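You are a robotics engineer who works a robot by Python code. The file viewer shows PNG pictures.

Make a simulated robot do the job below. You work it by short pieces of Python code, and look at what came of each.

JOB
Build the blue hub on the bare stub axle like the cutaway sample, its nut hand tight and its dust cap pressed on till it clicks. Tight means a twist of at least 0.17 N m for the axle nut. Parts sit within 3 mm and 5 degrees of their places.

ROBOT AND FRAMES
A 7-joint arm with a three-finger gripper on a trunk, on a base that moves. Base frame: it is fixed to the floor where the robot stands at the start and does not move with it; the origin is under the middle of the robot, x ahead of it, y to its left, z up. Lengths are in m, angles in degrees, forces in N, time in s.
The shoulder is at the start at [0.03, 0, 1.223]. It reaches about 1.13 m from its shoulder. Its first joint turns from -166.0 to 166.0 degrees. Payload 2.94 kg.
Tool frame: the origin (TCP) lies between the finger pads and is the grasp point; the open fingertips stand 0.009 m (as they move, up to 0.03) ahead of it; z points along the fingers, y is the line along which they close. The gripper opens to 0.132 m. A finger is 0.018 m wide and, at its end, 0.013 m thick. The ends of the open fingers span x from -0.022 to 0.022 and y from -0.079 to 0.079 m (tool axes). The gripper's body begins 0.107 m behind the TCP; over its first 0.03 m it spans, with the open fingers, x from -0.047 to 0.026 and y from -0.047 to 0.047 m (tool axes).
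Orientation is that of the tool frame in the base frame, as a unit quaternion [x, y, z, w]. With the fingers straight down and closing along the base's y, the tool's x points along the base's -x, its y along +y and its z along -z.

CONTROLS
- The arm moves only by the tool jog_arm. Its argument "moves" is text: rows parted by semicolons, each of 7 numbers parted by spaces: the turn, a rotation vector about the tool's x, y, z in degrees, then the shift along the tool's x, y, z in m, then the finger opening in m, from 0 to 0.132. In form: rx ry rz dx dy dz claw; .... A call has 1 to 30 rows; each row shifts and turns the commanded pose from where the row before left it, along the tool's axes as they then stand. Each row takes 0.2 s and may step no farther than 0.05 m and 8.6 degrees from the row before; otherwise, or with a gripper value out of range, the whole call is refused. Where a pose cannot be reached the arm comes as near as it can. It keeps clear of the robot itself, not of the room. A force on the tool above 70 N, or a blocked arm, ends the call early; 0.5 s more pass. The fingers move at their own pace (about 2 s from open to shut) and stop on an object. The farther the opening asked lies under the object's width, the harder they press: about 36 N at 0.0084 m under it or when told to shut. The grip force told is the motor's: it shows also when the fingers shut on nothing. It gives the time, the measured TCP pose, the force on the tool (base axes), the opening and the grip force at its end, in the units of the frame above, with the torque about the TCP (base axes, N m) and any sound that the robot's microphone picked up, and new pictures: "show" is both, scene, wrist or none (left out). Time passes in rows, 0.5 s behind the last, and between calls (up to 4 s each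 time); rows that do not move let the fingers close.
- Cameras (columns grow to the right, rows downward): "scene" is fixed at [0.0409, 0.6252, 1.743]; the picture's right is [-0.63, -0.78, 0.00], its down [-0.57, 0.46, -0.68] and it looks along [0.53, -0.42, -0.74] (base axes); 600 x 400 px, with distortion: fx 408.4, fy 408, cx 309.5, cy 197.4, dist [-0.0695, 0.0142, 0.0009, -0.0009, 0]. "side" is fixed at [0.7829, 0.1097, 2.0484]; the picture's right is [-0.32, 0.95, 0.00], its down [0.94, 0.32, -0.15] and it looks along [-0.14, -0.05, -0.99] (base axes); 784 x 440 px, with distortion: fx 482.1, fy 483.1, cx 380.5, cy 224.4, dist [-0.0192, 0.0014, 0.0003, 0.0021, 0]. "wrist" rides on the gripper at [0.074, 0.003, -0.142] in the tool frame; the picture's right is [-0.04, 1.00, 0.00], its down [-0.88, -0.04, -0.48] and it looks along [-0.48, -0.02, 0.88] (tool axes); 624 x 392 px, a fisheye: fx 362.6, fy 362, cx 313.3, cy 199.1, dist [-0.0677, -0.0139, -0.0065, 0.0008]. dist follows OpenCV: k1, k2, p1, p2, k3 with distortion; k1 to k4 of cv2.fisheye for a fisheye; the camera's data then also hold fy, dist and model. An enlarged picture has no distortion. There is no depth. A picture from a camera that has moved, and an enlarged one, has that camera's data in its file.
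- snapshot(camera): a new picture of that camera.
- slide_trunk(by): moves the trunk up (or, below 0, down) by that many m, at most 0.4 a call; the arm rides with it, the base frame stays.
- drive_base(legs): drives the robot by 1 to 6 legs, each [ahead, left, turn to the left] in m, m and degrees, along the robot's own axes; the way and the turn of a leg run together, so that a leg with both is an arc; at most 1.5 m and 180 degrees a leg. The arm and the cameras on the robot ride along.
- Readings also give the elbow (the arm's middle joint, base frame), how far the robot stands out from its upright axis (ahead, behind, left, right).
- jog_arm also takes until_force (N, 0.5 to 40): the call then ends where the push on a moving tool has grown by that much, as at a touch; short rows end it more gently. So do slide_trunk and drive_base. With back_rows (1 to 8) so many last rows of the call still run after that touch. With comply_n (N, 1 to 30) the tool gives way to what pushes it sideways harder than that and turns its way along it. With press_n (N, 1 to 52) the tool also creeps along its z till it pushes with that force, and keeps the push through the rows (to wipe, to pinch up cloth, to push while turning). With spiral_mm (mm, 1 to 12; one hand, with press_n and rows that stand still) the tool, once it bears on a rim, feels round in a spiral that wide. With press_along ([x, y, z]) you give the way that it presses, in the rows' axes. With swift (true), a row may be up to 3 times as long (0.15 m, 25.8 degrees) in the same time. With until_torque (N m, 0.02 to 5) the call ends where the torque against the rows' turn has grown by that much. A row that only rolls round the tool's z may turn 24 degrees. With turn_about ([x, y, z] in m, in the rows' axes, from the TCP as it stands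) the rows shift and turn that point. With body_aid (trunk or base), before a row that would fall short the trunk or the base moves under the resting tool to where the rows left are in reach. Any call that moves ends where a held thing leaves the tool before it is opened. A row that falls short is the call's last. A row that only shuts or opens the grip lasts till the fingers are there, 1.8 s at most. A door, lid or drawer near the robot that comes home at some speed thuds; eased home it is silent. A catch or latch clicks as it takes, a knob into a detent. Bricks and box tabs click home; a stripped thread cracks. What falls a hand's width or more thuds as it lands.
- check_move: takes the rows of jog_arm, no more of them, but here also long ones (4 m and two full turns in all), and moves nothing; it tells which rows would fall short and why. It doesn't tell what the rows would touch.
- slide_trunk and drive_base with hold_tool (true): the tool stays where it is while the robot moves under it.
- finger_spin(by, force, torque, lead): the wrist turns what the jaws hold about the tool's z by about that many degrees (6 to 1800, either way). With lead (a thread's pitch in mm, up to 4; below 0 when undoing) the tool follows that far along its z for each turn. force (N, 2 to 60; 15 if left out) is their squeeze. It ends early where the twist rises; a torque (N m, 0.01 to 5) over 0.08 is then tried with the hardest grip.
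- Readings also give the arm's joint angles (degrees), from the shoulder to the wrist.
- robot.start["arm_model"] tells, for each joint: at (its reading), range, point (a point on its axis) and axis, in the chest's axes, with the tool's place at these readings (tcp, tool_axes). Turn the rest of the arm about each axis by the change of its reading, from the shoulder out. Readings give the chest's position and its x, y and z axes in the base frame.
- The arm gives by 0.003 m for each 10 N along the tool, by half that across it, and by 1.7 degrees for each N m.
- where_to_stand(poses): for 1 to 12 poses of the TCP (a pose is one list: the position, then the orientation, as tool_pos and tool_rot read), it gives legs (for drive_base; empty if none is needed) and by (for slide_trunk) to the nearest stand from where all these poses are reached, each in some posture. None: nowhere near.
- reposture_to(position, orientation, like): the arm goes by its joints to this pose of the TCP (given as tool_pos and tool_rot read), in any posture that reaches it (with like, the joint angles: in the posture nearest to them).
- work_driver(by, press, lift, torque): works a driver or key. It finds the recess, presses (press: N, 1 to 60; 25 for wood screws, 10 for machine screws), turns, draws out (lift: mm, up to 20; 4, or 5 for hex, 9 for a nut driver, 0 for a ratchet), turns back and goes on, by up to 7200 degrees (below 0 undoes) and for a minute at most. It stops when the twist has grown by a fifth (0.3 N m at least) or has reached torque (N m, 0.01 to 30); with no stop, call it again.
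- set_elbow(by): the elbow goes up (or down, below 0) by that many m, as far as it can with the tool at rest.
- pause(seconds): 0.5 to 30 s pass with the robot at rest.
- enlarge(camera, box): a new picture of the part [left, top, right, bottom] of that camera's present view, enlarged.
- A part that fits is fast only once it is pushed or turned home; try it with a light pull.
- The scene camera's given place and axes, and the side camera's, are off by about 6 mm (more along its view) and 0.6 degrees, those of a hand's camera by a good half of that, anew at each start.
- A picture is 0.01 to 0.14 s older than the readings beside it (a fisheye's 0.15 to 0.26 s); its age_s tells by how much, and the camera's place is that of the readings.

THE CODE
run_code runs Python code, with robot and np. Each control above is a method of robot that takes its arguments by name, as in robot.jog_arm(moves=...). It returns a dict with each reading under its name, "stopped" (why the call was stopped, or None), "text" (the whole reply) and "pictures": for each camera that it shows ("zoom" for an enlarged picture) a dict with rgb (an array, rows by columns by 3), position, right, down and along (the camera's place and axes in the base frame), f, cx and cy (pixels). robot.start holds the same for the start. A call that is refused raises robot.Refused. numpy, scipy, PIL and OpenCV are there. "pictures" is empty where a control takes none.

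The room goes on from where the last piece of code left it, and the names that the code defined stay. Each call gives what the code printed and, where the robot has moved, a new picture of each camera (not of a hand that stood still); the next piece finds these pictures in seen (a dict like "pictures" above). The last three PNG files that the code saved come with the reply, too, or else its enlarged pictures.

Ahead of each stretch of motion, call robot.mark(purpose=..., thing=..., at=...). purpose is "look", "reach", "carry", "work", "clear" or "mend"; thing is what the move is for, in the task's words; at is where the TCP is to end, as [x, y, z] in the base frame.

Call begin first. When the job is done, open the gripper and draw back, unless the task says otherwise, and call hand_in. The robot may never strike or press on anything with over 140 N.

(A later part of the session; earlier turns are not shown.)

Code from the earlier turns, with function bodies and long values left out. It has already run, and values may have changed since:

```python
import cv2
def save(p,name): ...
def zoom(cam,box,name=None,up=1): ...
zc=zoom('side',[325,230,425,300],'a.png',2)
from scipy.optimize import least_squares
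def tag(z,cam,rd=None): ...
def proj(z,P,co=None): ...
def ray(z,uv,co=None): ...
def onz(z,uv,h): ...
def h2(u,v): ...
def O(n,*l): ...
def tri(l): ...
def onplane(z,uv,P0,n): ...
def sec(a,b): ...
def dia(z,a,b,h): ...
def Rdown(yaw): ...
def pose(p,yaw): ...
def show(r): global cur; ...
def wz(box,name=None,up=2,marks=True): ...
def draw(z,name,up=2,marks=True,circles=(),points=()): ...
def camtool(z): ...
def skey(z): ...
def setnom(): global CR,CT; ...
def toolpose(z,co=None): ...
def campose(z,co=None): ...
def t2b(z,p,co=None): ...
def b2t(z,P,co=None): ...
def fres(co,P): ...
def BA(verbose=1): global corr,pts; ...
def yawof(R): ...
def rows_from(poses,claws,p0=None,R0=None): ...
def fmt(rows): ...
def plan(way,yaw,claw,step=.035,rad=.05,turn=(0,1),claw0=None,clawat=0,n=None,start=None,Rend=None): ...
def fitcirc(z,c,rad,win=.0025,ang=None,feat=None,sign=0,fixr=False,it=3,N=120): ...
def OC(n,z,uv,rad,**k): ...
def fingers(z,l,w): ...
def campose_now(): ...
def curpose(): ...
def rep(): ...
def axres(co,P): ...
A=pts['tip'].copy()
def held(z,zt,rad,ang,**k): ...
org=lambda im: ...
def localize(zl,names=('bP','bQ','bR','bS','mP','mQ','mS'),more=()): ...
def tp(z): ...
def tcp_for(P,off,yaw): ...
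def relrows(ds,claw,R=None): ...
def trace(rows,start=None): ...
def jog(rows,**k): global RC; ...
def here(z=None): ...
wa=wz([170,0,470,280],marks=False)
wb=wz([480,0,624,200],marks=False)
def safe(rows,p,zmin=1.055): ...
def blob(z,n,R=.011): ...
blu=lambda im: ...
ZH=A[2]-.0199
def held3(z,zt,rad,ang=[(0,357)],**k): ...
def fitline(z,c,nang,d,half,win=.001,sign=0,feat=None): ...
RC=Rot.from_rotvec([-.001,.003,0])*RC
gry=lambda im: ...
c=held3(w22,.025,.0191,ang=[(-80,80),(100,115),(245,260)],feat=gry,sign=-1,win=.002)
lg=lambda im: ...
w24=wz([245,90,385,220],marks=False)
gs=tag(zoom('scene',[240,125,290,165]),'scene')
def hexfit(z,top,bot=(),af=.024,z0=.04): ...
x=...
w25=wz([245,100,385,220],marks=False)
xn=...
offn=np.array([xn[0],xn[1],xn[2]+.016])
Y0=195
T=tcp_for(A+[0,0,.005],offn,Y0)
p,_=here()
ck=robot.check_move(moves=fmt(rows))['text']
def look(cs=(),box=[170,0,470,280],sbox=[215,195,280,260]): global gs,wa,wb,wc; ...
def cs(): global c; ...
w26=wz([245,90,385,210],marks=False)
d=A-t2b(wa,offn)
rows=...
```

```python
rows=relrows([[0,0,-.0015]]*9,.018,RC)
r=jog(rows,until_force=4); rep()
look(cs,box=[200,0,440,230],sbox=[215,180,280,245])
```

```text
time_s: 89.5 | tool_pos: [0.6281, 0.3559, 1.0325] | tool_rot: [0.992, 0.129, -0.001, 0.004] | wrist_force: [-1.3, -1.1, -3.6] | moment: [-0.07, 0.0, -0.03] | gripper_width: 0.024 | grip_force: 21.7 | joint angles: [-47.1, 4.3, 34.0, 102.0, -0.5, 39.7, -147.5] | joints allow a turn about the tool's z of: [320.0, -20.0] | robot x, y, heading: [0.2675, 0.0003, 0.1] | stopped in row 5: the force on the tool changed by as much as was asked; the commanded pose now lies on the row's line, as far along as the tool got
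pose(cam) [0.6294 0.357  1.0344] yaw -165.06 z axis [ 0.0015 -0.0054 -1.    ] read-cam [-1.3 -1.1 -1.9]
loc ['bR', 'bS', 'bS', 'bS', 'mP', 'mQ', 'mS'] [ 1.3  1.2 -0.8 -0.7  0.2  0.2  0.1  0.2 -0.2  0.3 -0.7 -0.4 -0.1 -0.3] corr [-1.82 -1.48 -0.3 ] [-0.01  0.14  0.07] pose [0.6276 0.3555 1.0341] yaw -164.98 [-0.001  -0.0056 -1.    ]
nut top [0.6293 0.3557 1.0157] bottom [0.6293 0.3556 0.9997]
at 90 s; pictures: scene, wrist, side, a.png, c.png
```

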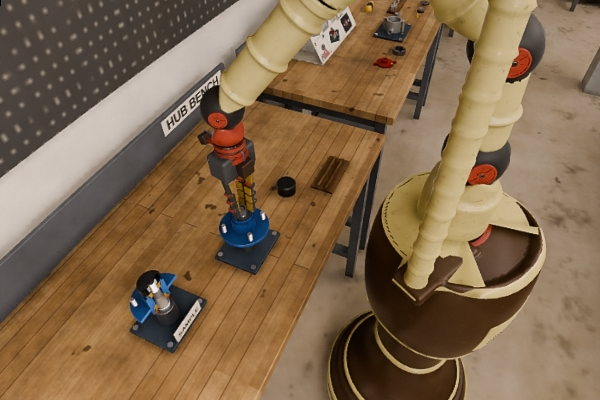

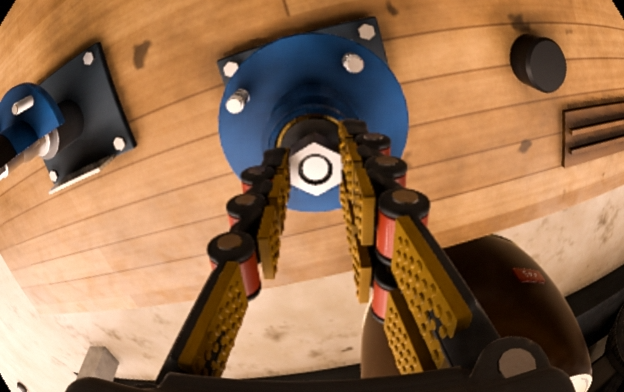

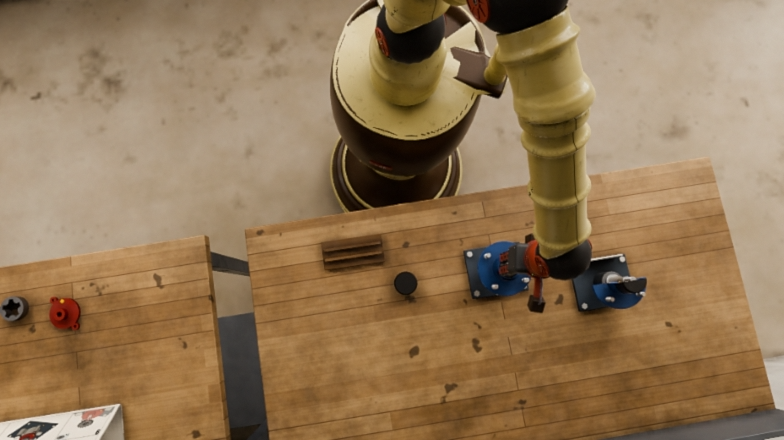

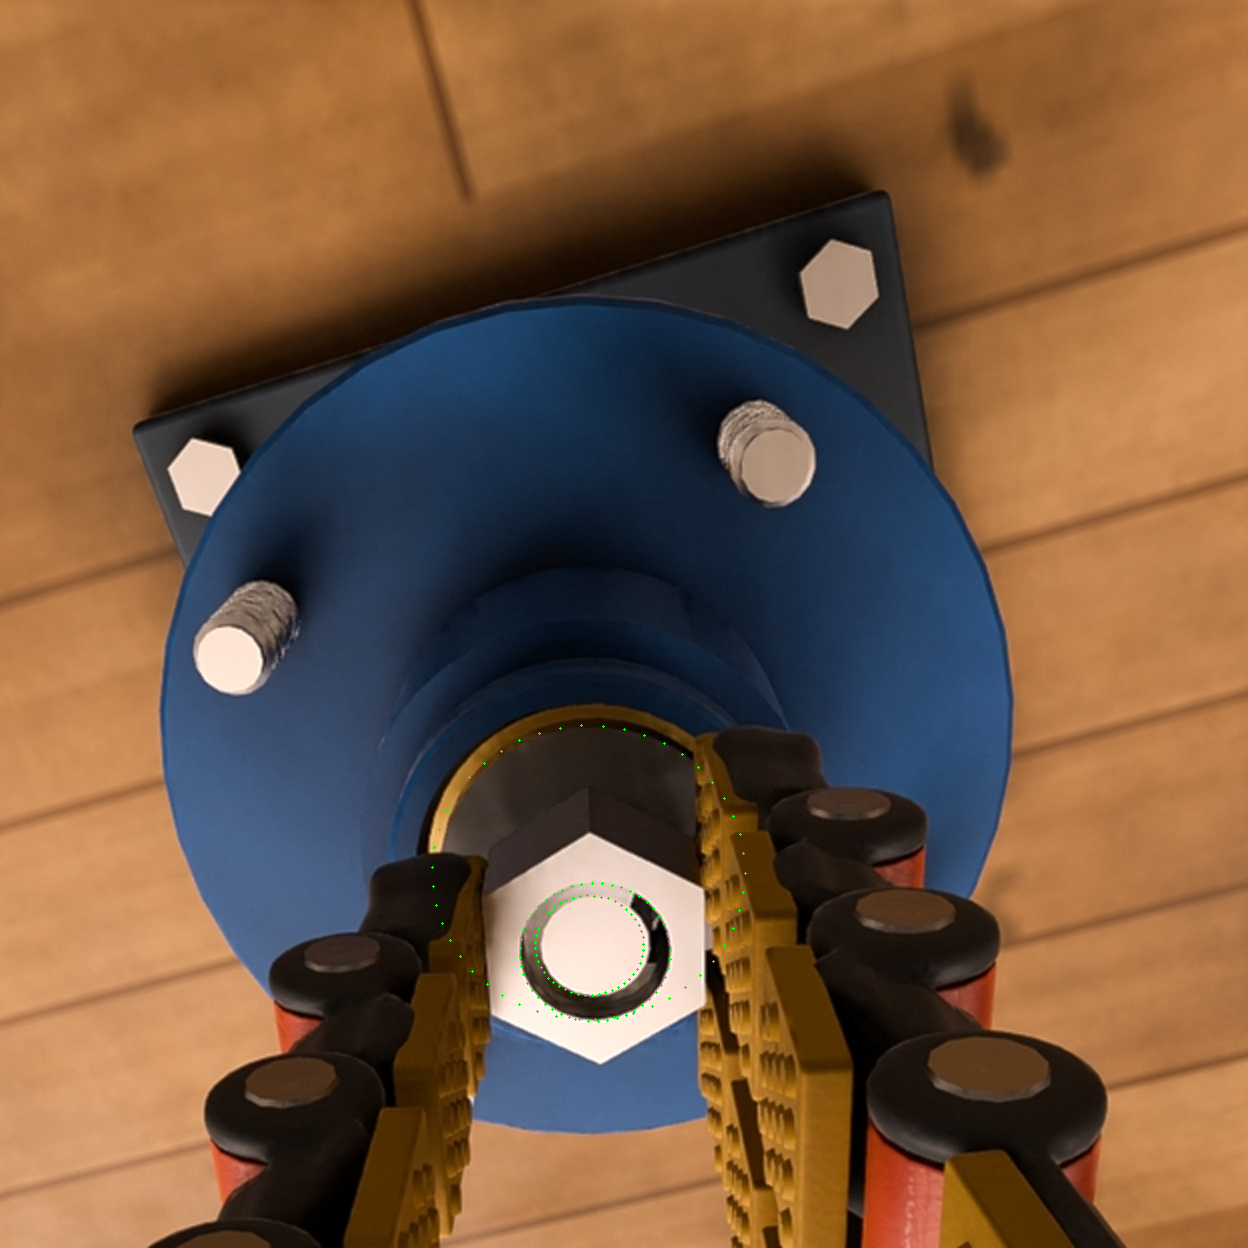

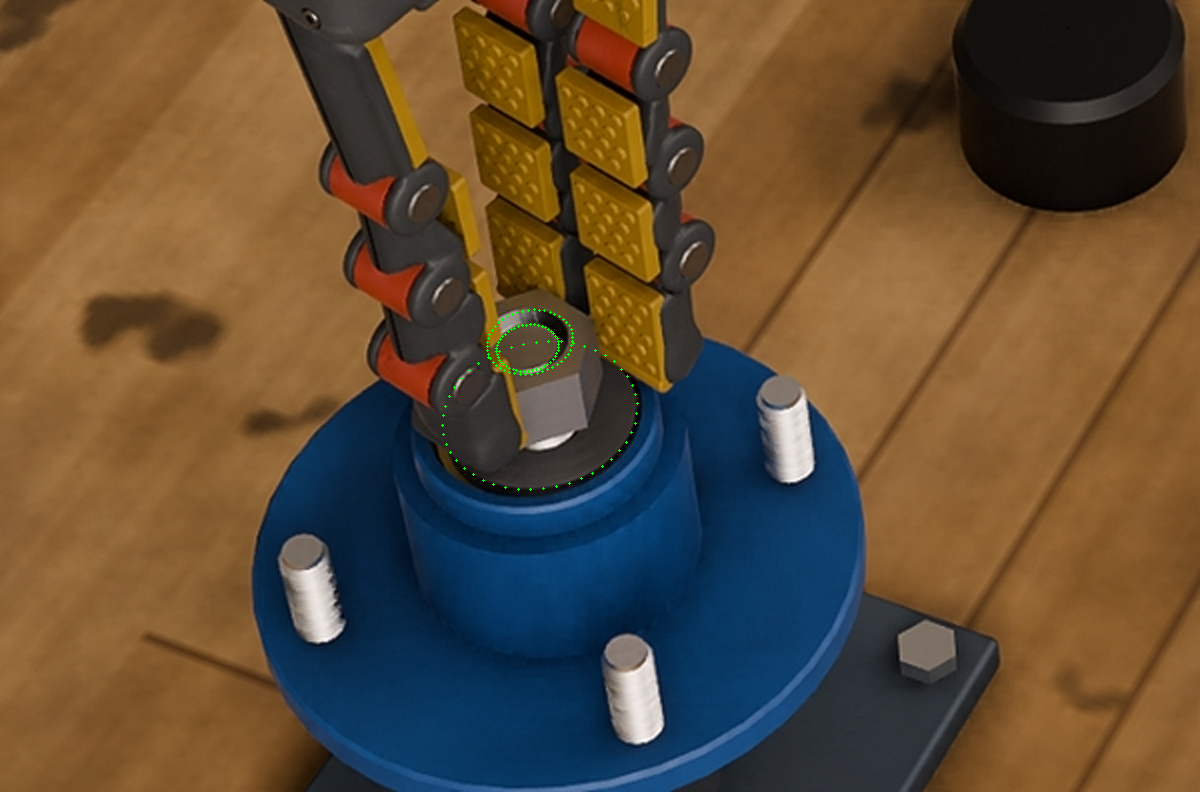

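```python
w27=wz([265,120,365,210],marks=False); g27=tag(zoom('scene',[220,195,265,235]),'scene')
robot.mark(purpose='work',thing='axle nut',at=[float(A[0]),float(A[1]),1.0286])
r=show(robot.finger_spin(by=720,force=15,torque=0.3,lead=1.5)); rep()
look(cs,box=[200,0,440,230],sbox=[215,180,280,245])
```

```text
time_s: 117.1 | tool_pos: [0.6299, 0.3559, 1.0321] | tool_rot: [-0.126, 0.992, -0.001, 0.005] | wrist_force: [0.2, -0.9, -0.4] | mean force: [0.52, 0.69, -0.29] | moment: [0.01, 0.04, 0.02] | gripper_width: 0.0371 | grip_force: 0.1 | joint angles: [-47.1, 3.9, 34.4, 102.1, -0.7, 38.9, 33.0] | robot x, y, heading: [0.2675, 0.0003, 0.1] | fingers rolled: 720.0 | strokes: 5
pose(cam) [0.631  0.3577 1.0335] yaw 14.51 z axis [ 0.0093  0.0002 -1.    ] read-cam [-1.1 -1.8 -1.4]
loc ['bP', 'bQ', 'bQ', 'mP', 'mS', 'bP', 'bQ'] [-0.2 -0.3 -0.5 -0.2  0.1  0.3  0.2 -0.3  0.3  0.3  0.4  0.5  0.2  0.3] corr [-0.63 -1.97  0.16] [-0.05  0.03  0.04] pose [0.6304 0.3557 1.0336] yaw 14.55 [ 0.0088 -0.0007 -1.    ]
nut top [0.6288 0.3555 1.0153] bottom [0.629  0.3555 0.9993]
at 117 s; pictures: scene, wrist, side, a.png, c.png
```

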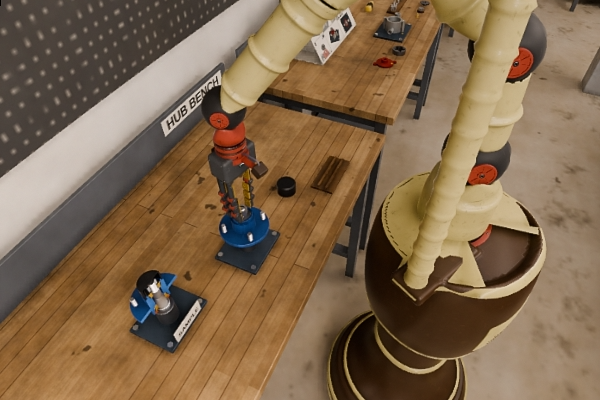

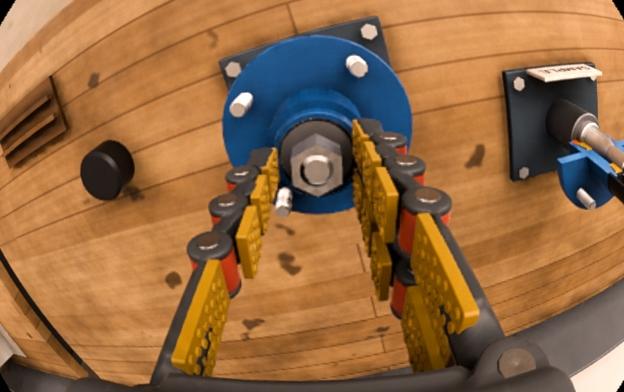

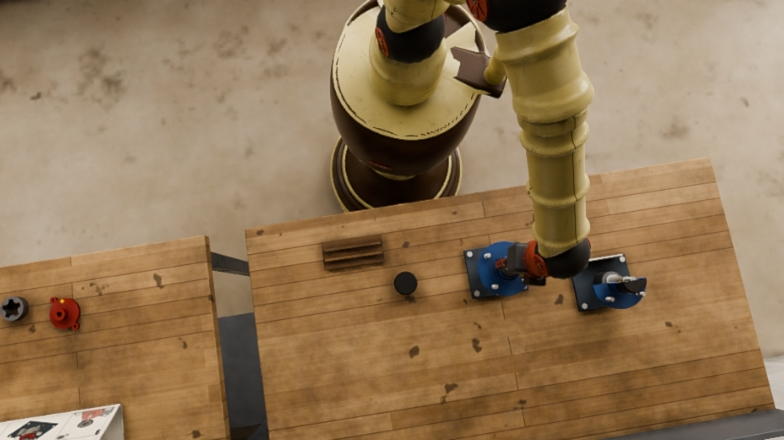

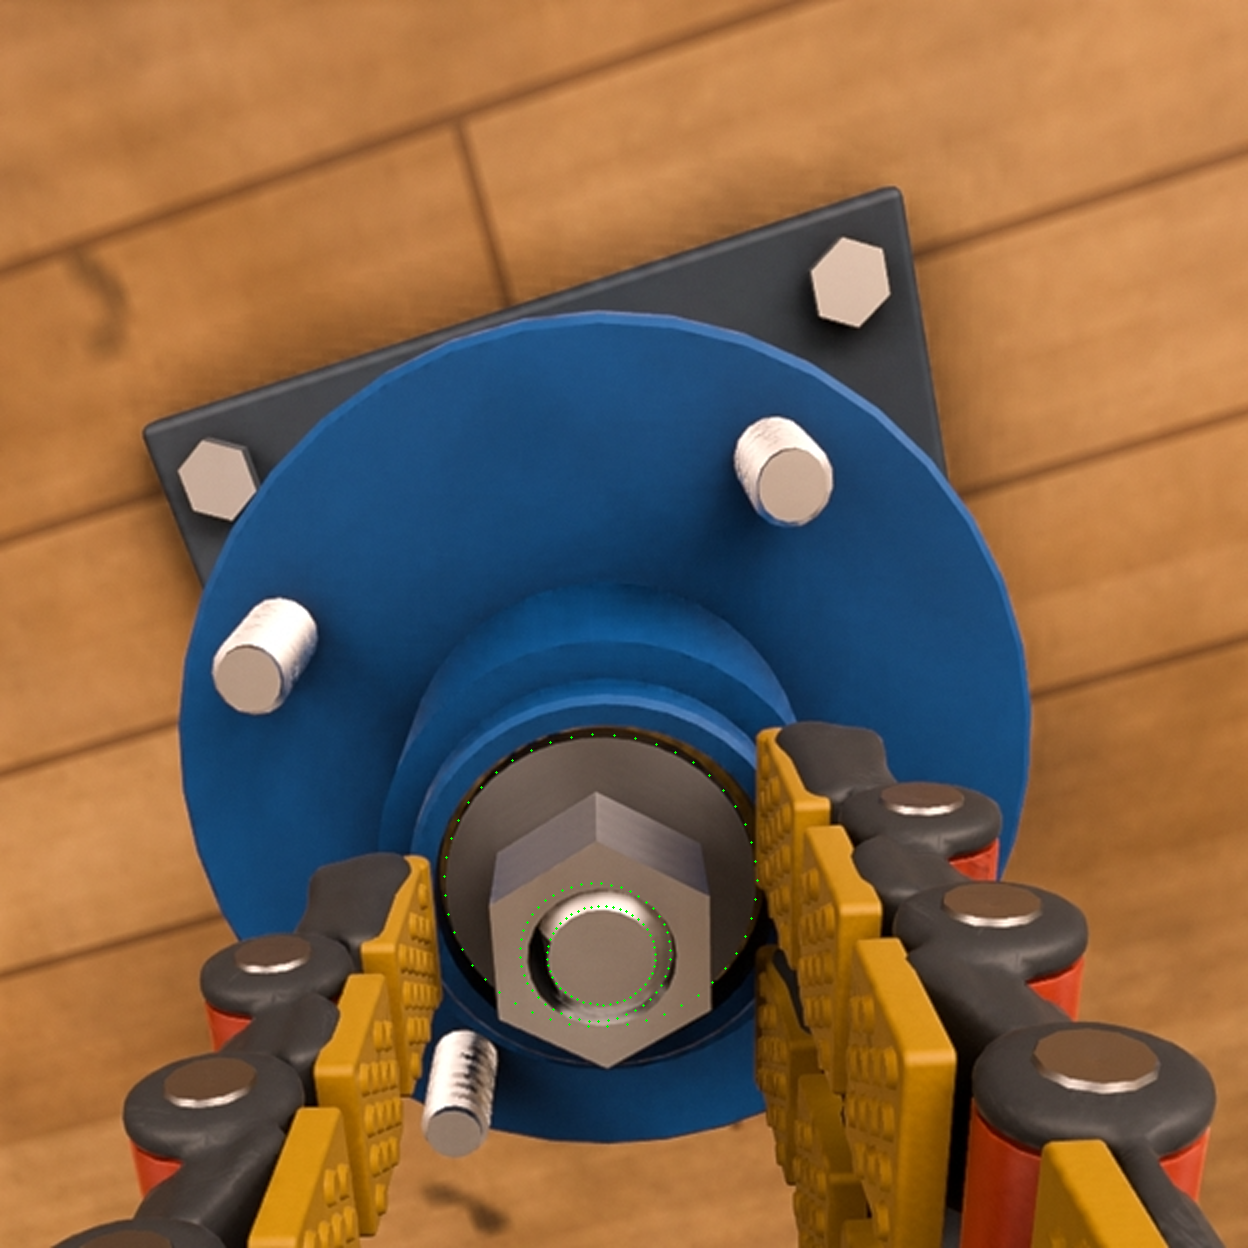

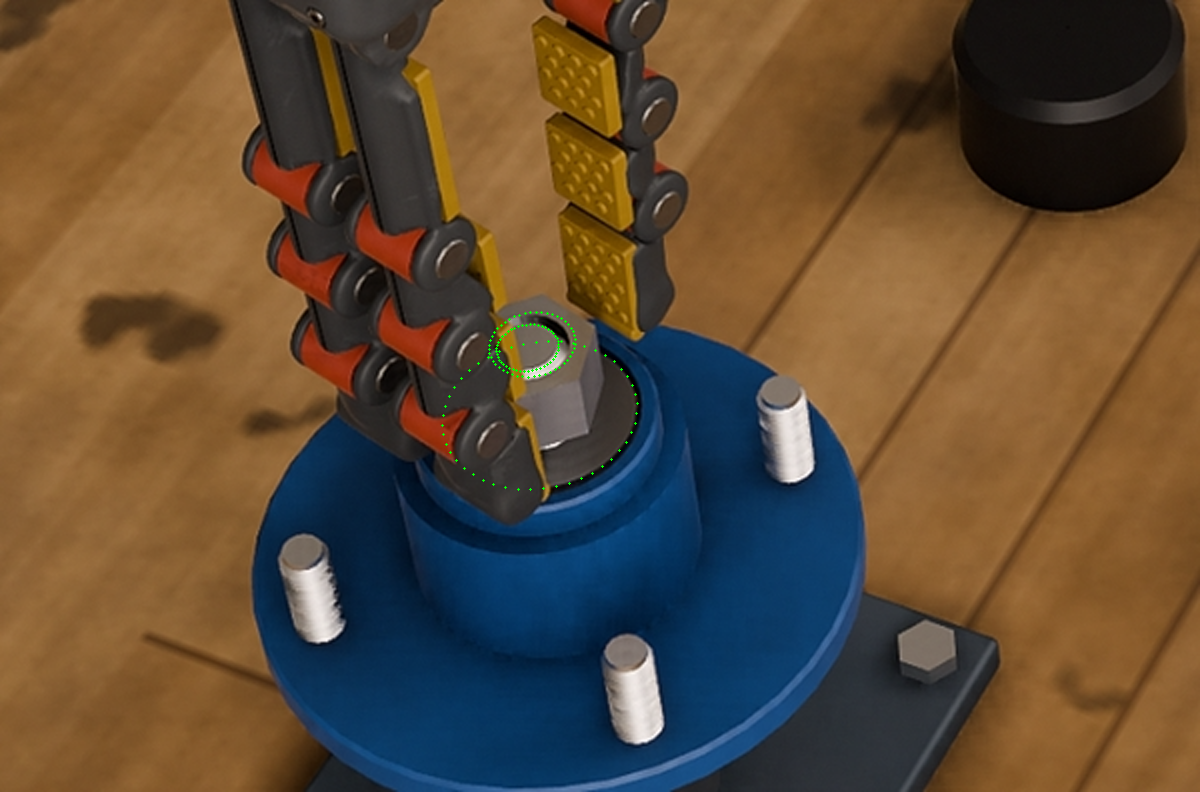

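```python
w28=wz([265,120,365,210],marks=False); g28=tag(zoom('scene',[220,195,265,235]),'scene')
print(r['text'])
x=hexfit(wa,list(enumerate([(597,841),(709,895),(711,1009),(608,1068),(499,1018),(490,905)])),[(0,(596,792)),(1,(702,844)),(5,(497,854))],z0=.018); print(t2b(wa,x[:3]))
def nutz(z,z0=1.015):
    t=fitcirc(z,A,.006,win=.0007); n=fitcirc(z,[t[0][0],t[0][1],z0],.0083,win=.0008); pc,_=campose(z)
    d=n[0]-pc; h=d[:2]/np.linalg.norm(d[:2]); k=((t[0]-pc)[:2]@h)/(d[:2]@h); print(t,n,'nut top z',(pc+k*d)[2])
nutz(w27);nutz(w28,1.014)
save(np.hstack([w27['rgb'],w28['rgb']]),'a.png')
save(cv2.resize(np.hstack([g27['rgb'][80:330,170:420],g28['rgb'][80:330,170:420]]),None,fx=3,fy=3,interpolation=cv2.INTER_CUBIC),'b.png')
print(proj(g28,A)-proj(g28,A-[0,0,.001]))
```

```text
time_s: 117.1
tool_pos: [0.6299, 0.3559, 1.0321]
tool_rot: [-0.126, 0.992, -0.001, 0.005]
wrist_force: [0.2, -0.9, -0.4]
mean force: [0.52, 0.69, -0.29]
moment: [0.01, 0.04, 0.02]
gripper_width: 0.0371
grip_force: 0.1
joint angles: [-47.1, 3.9, 34.4, 102.1, -0.7, 38.9, 33.0]
elbow: [0.4231, 0.1365, 1.5972]
trunk travel left (down, up): [-0.286, 0.254]
robot x, y, heading: [0.2675, 0.0003, 0.1]
stands out: [0.428, 0.286, 0.423, 0.27]
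chest position: [0.2689, 0.0037, 1.2216]
chest axes: [[1.0, -0.0016, -0.0029], [0.0016, 1.0, -0.0035], [0.0029, 0.0034, 1.0]]
fingers rolled: 720.0
strokes: 5
hex [ 0.5894  1.0092 19.5459 -0.2687 15.9775] [-0.1 -0.7  0.4  0.   0.1  0.2 -0.1 -0.1  0.3  0.3 -0.   0.   0.1  0.2 -0.8  0.2  0.3 -0.2  0. ]
[0.6297 0.3565 1.0141]
(array([0.6294, 0.3556, 1.0143]), np.float64(0.005976525994966302), np.float64(1.536307447416556e-05)) (array([0.6291, 0.3556, 1.015 ]), np.float64(0.00832756262915433), np.float64(1.5934186665258337e-05)) nut top z 1.0158765864431112
(array([0.6298, 0.3565, 1.0143]), np.float64(0.005964419805390831), np.float64(2.9576636955690357e-05)) (array([0.6299, 0.3565, 1.014 ]), np.float64(0.008299517292036533), np.float64(1.6586839314616797e-05)) nut top z 1.0141196012446134
[-0.5041 -2.7325]
at 117 s; pictures: a.png, b.png
```

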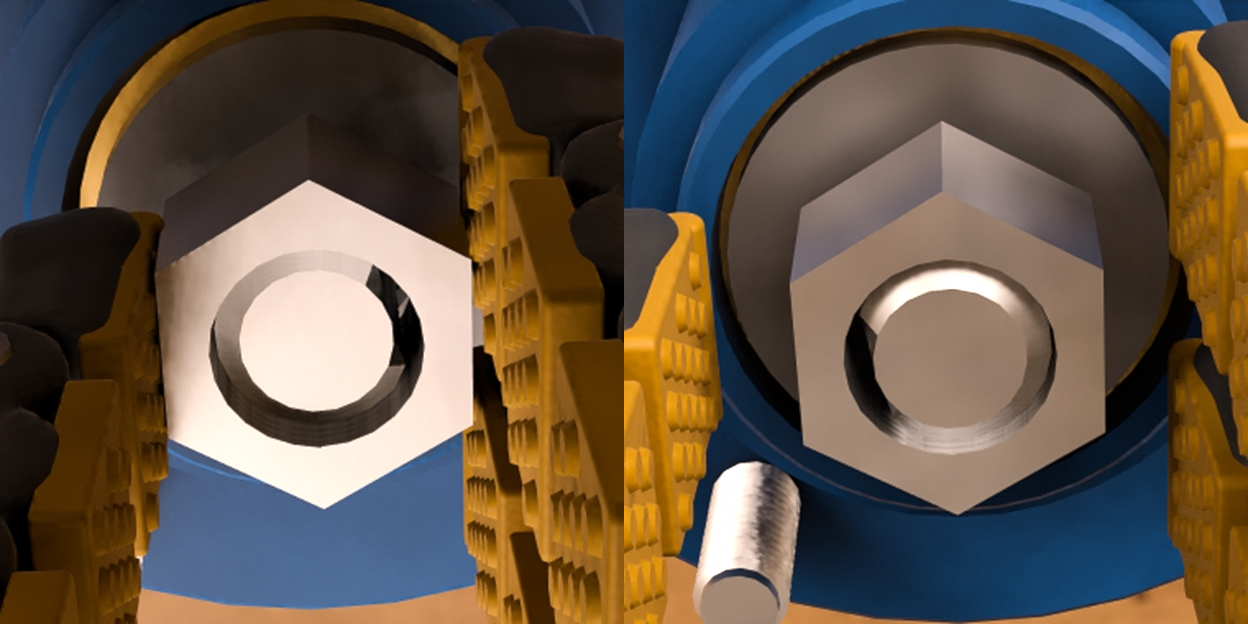

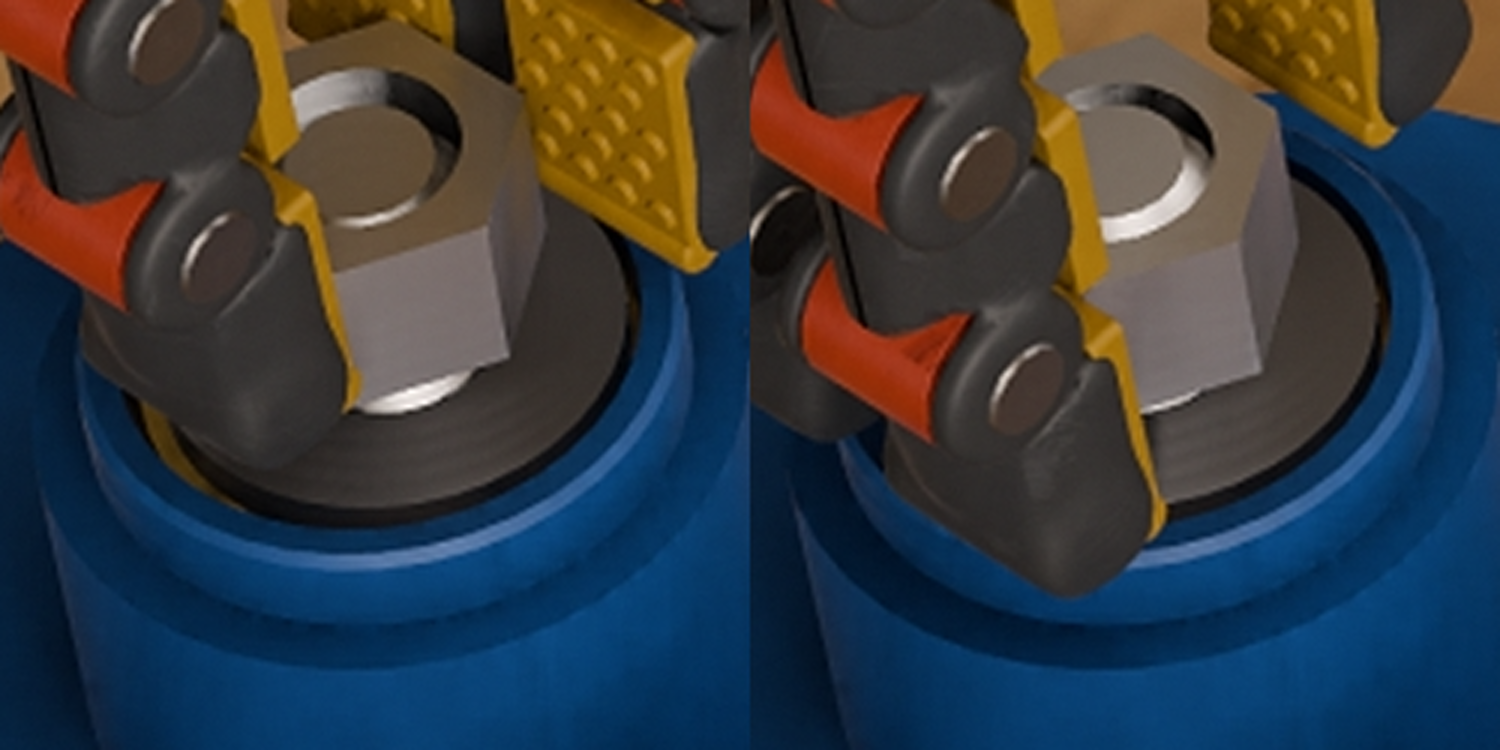

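```python
r=show(robot.finger_spin(by=1800,force=15,torque=0.3,lead=1.5)); rep()
look(cs,box=[200,0,440,230],sbox=[215,180,280,245])
w29=wz([265,120,365,210],marks=False); g29=tag(zoom('scene',[220,195,265,235]),'scene')
nutz(w29,1.0105); draw(w29,'b.png',marks=False)
```

```text
time_s: 164.2 | tool_pos: [0.63, 0.3548, 1.0266] | tool_rot: [0.322, 0.947, 0.0, 0.007] | wrist_force: [-0.6, -0.4, -0.4] | mean force: [0.45, 0.89, -0.51] | moment: [0.01, -0.02, 0.01] | gripper_width: 0.0371 | grip_force: 0.1 | joint angles: [-47.1, 3.8, 35.6, 101.5, -0.9, 38.6, 85.3] | robot x, y, heading: [0.2675, 0.0003, 0.1] | fingers rolled: 974.0 | strokes: 8 | stopped: the twist at the wrist rose to the torque asked for
pose(cam) [0.6308 0.357  1.0282] yaw -37.49 z axis [ 0.0106 -0.0034 -0.9999] read-cam [-0.8 -2.2 -1.6]
loc ['bQ', 'bR', 'bQ', 'bR', 'mP', 'mS', 'bQ'] [ 0.3 -0.9 -1.   1.   0.4  0.1 -0.1  0.7 -0.3 -0.4  0.1 -0.2  0.5 -0. ] corr [-1.41 -2.41 -0.07] [-0.07  0.07 -0.13] pose [0.6294 0.3546 1.0281] yaw -37.62 [ 0.0094 -0.0047 -0.9999]
nut top [0.6284 0.3557 1.0097] bottom [0.6285 0.3556 0.9937]
(array([0.6298, 0.3561, 1.0143]), np.float64(0.005962544858372239), np.float64(2.875573049336555e-05)) (array([0.6297, 0.3562, 1.0105]), np.float64(0.007989503824732463), np.float64(0.00015296401490313624)) nut top z 1.010212628737848
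at 164 s; pictures: scene, wrist, side, a.png, c.png, b.png
```

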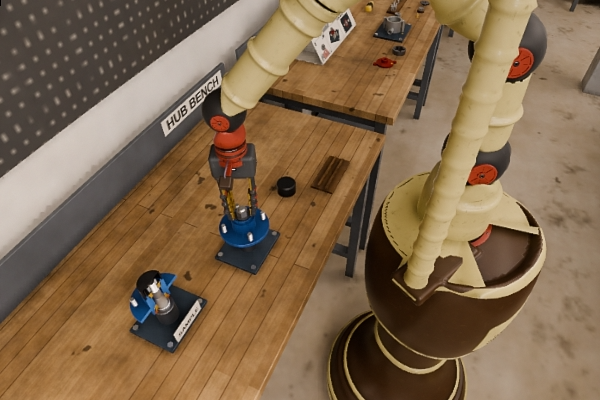

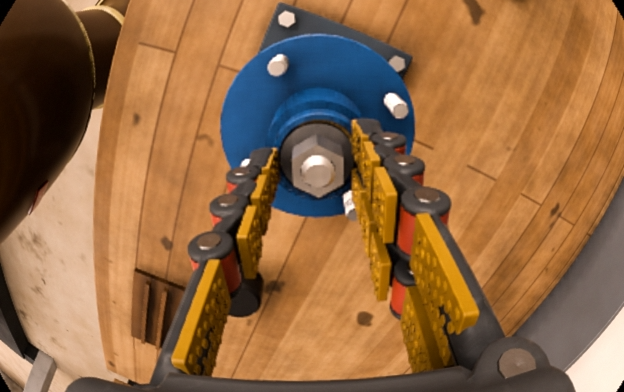

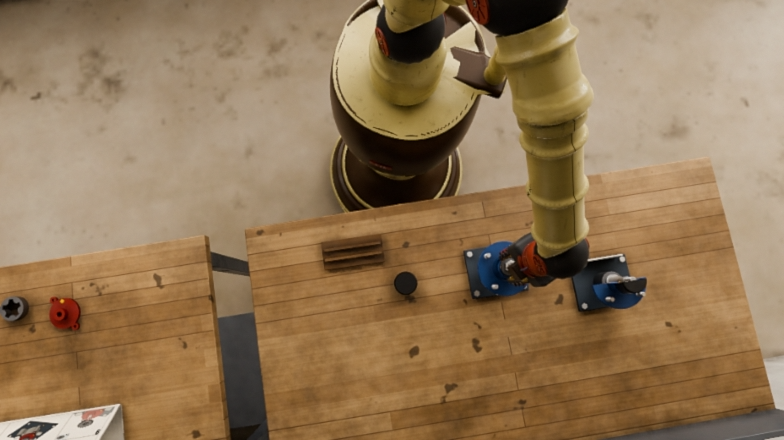

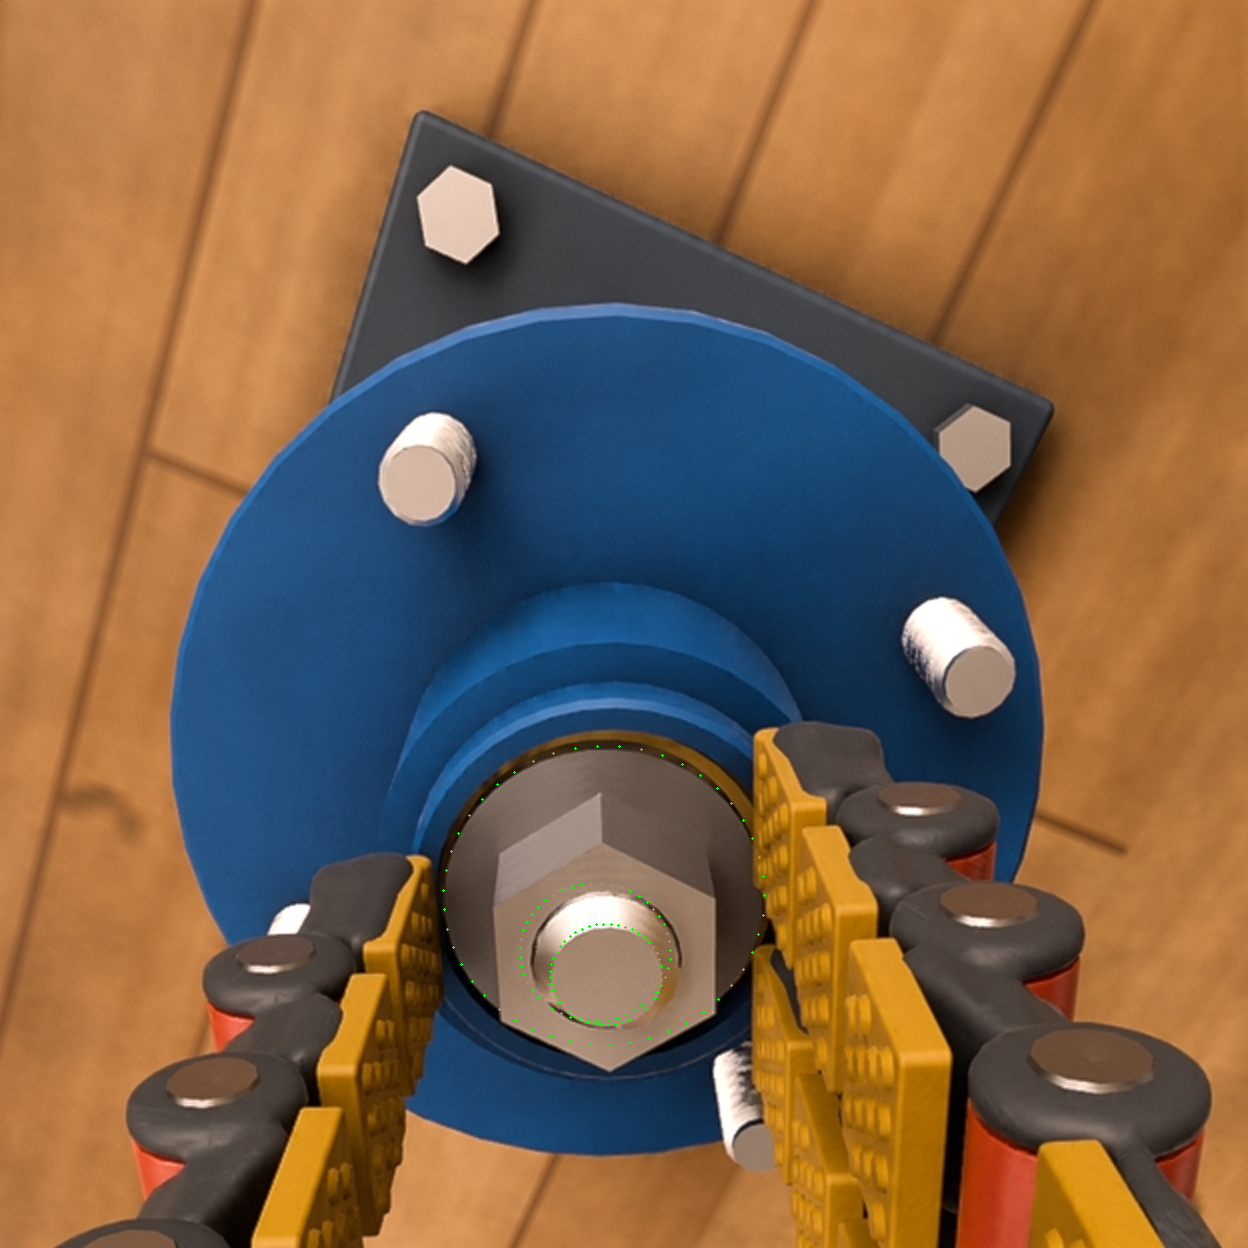

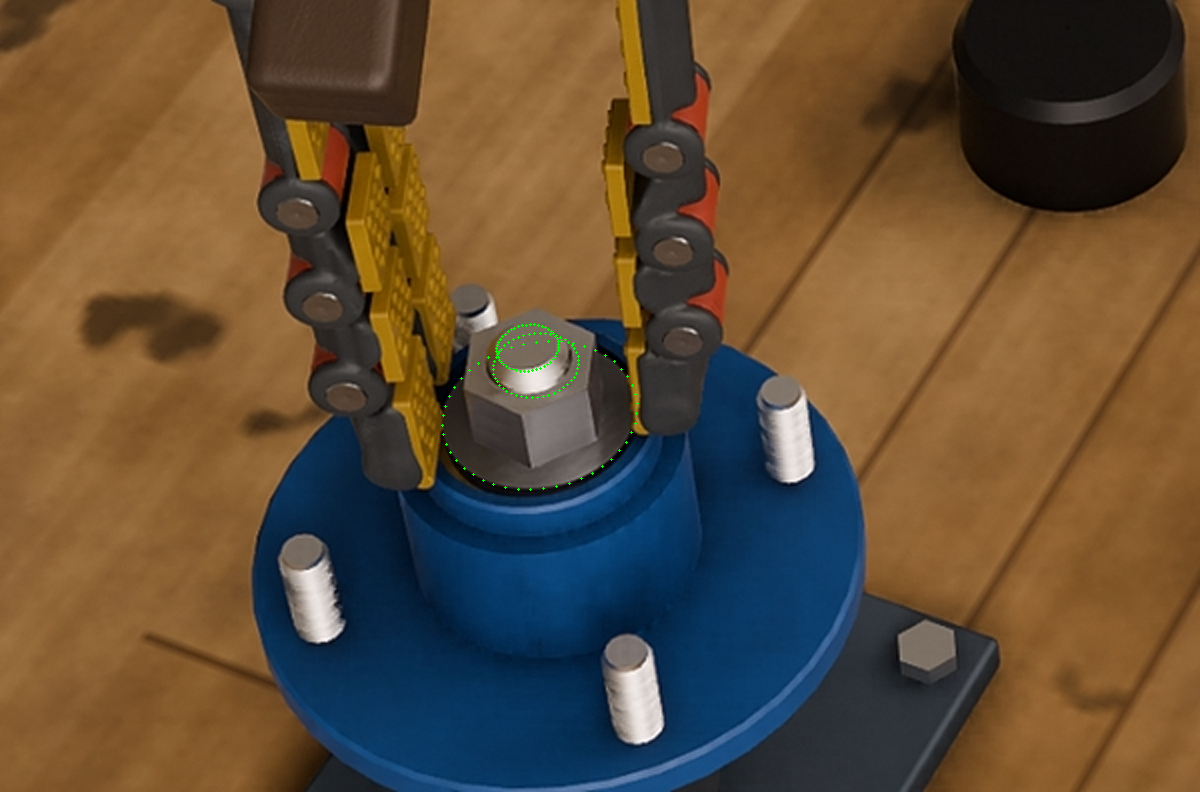

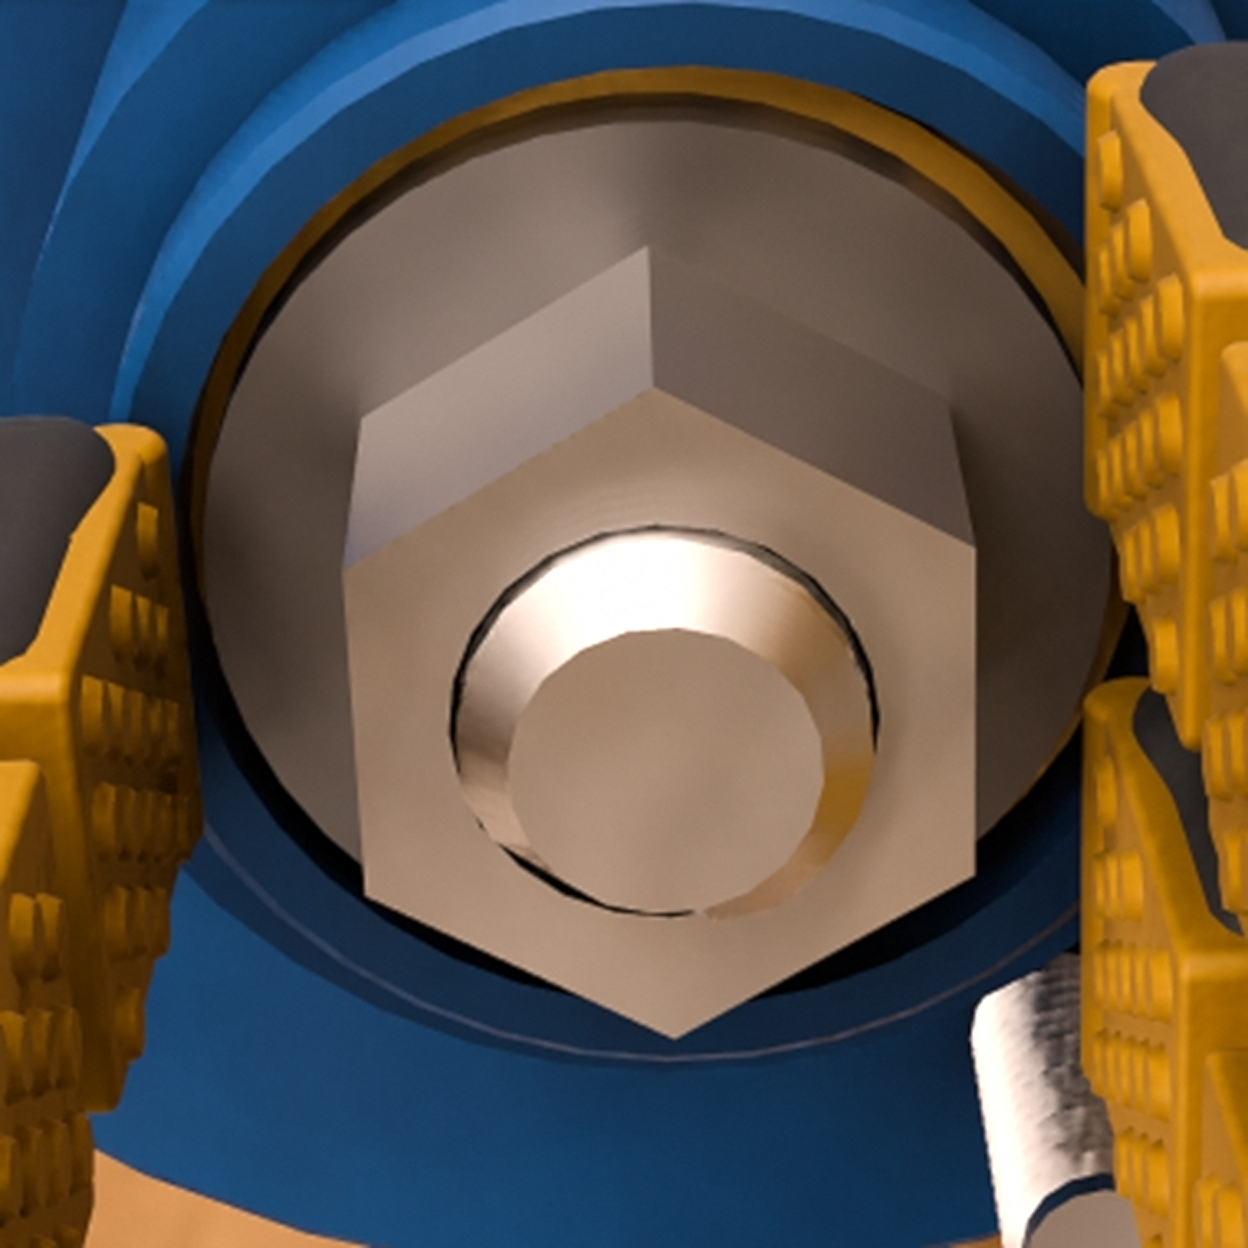

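```python
RC=tp(wa)[1]; p,_=here(wa); Cp=pts['cap'].copy(); YC=15
robot.mark(purpose='reach',thing='dust cap',at=[float(Cp[0]),float(Cp[1]),0.902])
rows=plan([[p[0],p[1],1.10],[Cp[0]-.012,Cp[1]+.025,1.035],Cp+[0,0,.09],Cp+[0,0,.042]],YC,.074,step=.036,rad=.04,start=(p,RC),turn=(.12,.92)); print(len(rows))
safe(rows,p)
r=jog(rows); rep()
w30=wz([205,60,435,260],marks=False); gs=tag(zoom('scene',[258,155,318,205]),'scene')
gt=tag(zoom('side',[460,235,535,305]),'side'); gu=tag(zoom('scene',[215,190,275,245]),'scene')
print('hub top',fitcirc(gt,[A[0],A[1],ZH],.021,win=.001,feat=blu,sign=1),fitcirc(gu,[A[0],A[1],ZH],.021,win=.001,feat=lambda im:im[...,2]-im[...,0],sign=1,ang=[(20,290)]))
print(fitcirc(zc,Cp-[0,0,.0025],.028,win=.001,ang=[(60,250)],sign=1))
c,r_,e=fitcirc(w30,Cp-[0,0,.0025],.028,win=.004,ang=[(YC-85,YC+85)],sign=1); print(c,r_,e,b2t(w30,c))
draw(w30,'a.png',marks=False,circles=[(c,r_),(c-[0,0,.032],.028)],points=[c+[0,0,.0025]]);draw(gt,'b.png',marks=False,circles=[([A[0],A[1],ZH],.021)])
draw(gs,'c.png',marks=False,circles=[(Cp-[0,0,.0025],.028),(Cp-[0,0,.0345],.028)],points=[t2b(w30,(a,s*.0375,.0285))+(Cp-[0,0,.0025]-c) for a,s in [(.022,1),(.009,-1),(-.009,-1)]])
```

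```text
13
time_s: 167.2 | tool_pos: [0.7345, 0.1589, 0.9357] | tool_rot: [-0.133, 0.991, 0.001, 0.002] | wrist_force: [-1.1, 0.2, -0.1] | moment: [0.01, 0.0, 0.01] | gripper_width: 0.0738 | grip_force: 0.1 | joint angles: [-19.8, 8.9, 41.7, 102.0, 0.2, 26.8, 4.3] | joints allow a turn about the tool's z of: [160.0, -170.0] | robot x, y, heading: [0.2675, 0.0003, 0.1]
pose(cam) [0.7346 0.1588 0.9366] yaw 15.31 z axis [ 0.0032  0.0024 -1.    ] read-cam [-0.1  0.1 -0.9]
hub top (array([0.6301, 0.3563, 0.9944]), np.float64(0.02067915554114273), np.float64(0.00011711633342801828)) (array([0.6299, 0.3572, 0.9944]), np.float64(0.02110113407721221), np.float64(3.6319055562589186e-05))
(array([0.7322, 0.1565, 0.8923]), np.float64(0.027881932944579656), np.float64(2.9969653437985494e-05))
[0.7321 0.1566 0.8923] 0.027721258577651918 2.998926689932145e-05 [ 0.0032 -0.0015  0.0443]
at 167 s; pictures: scene, wrist, side, a.png, b.png, c.png
```

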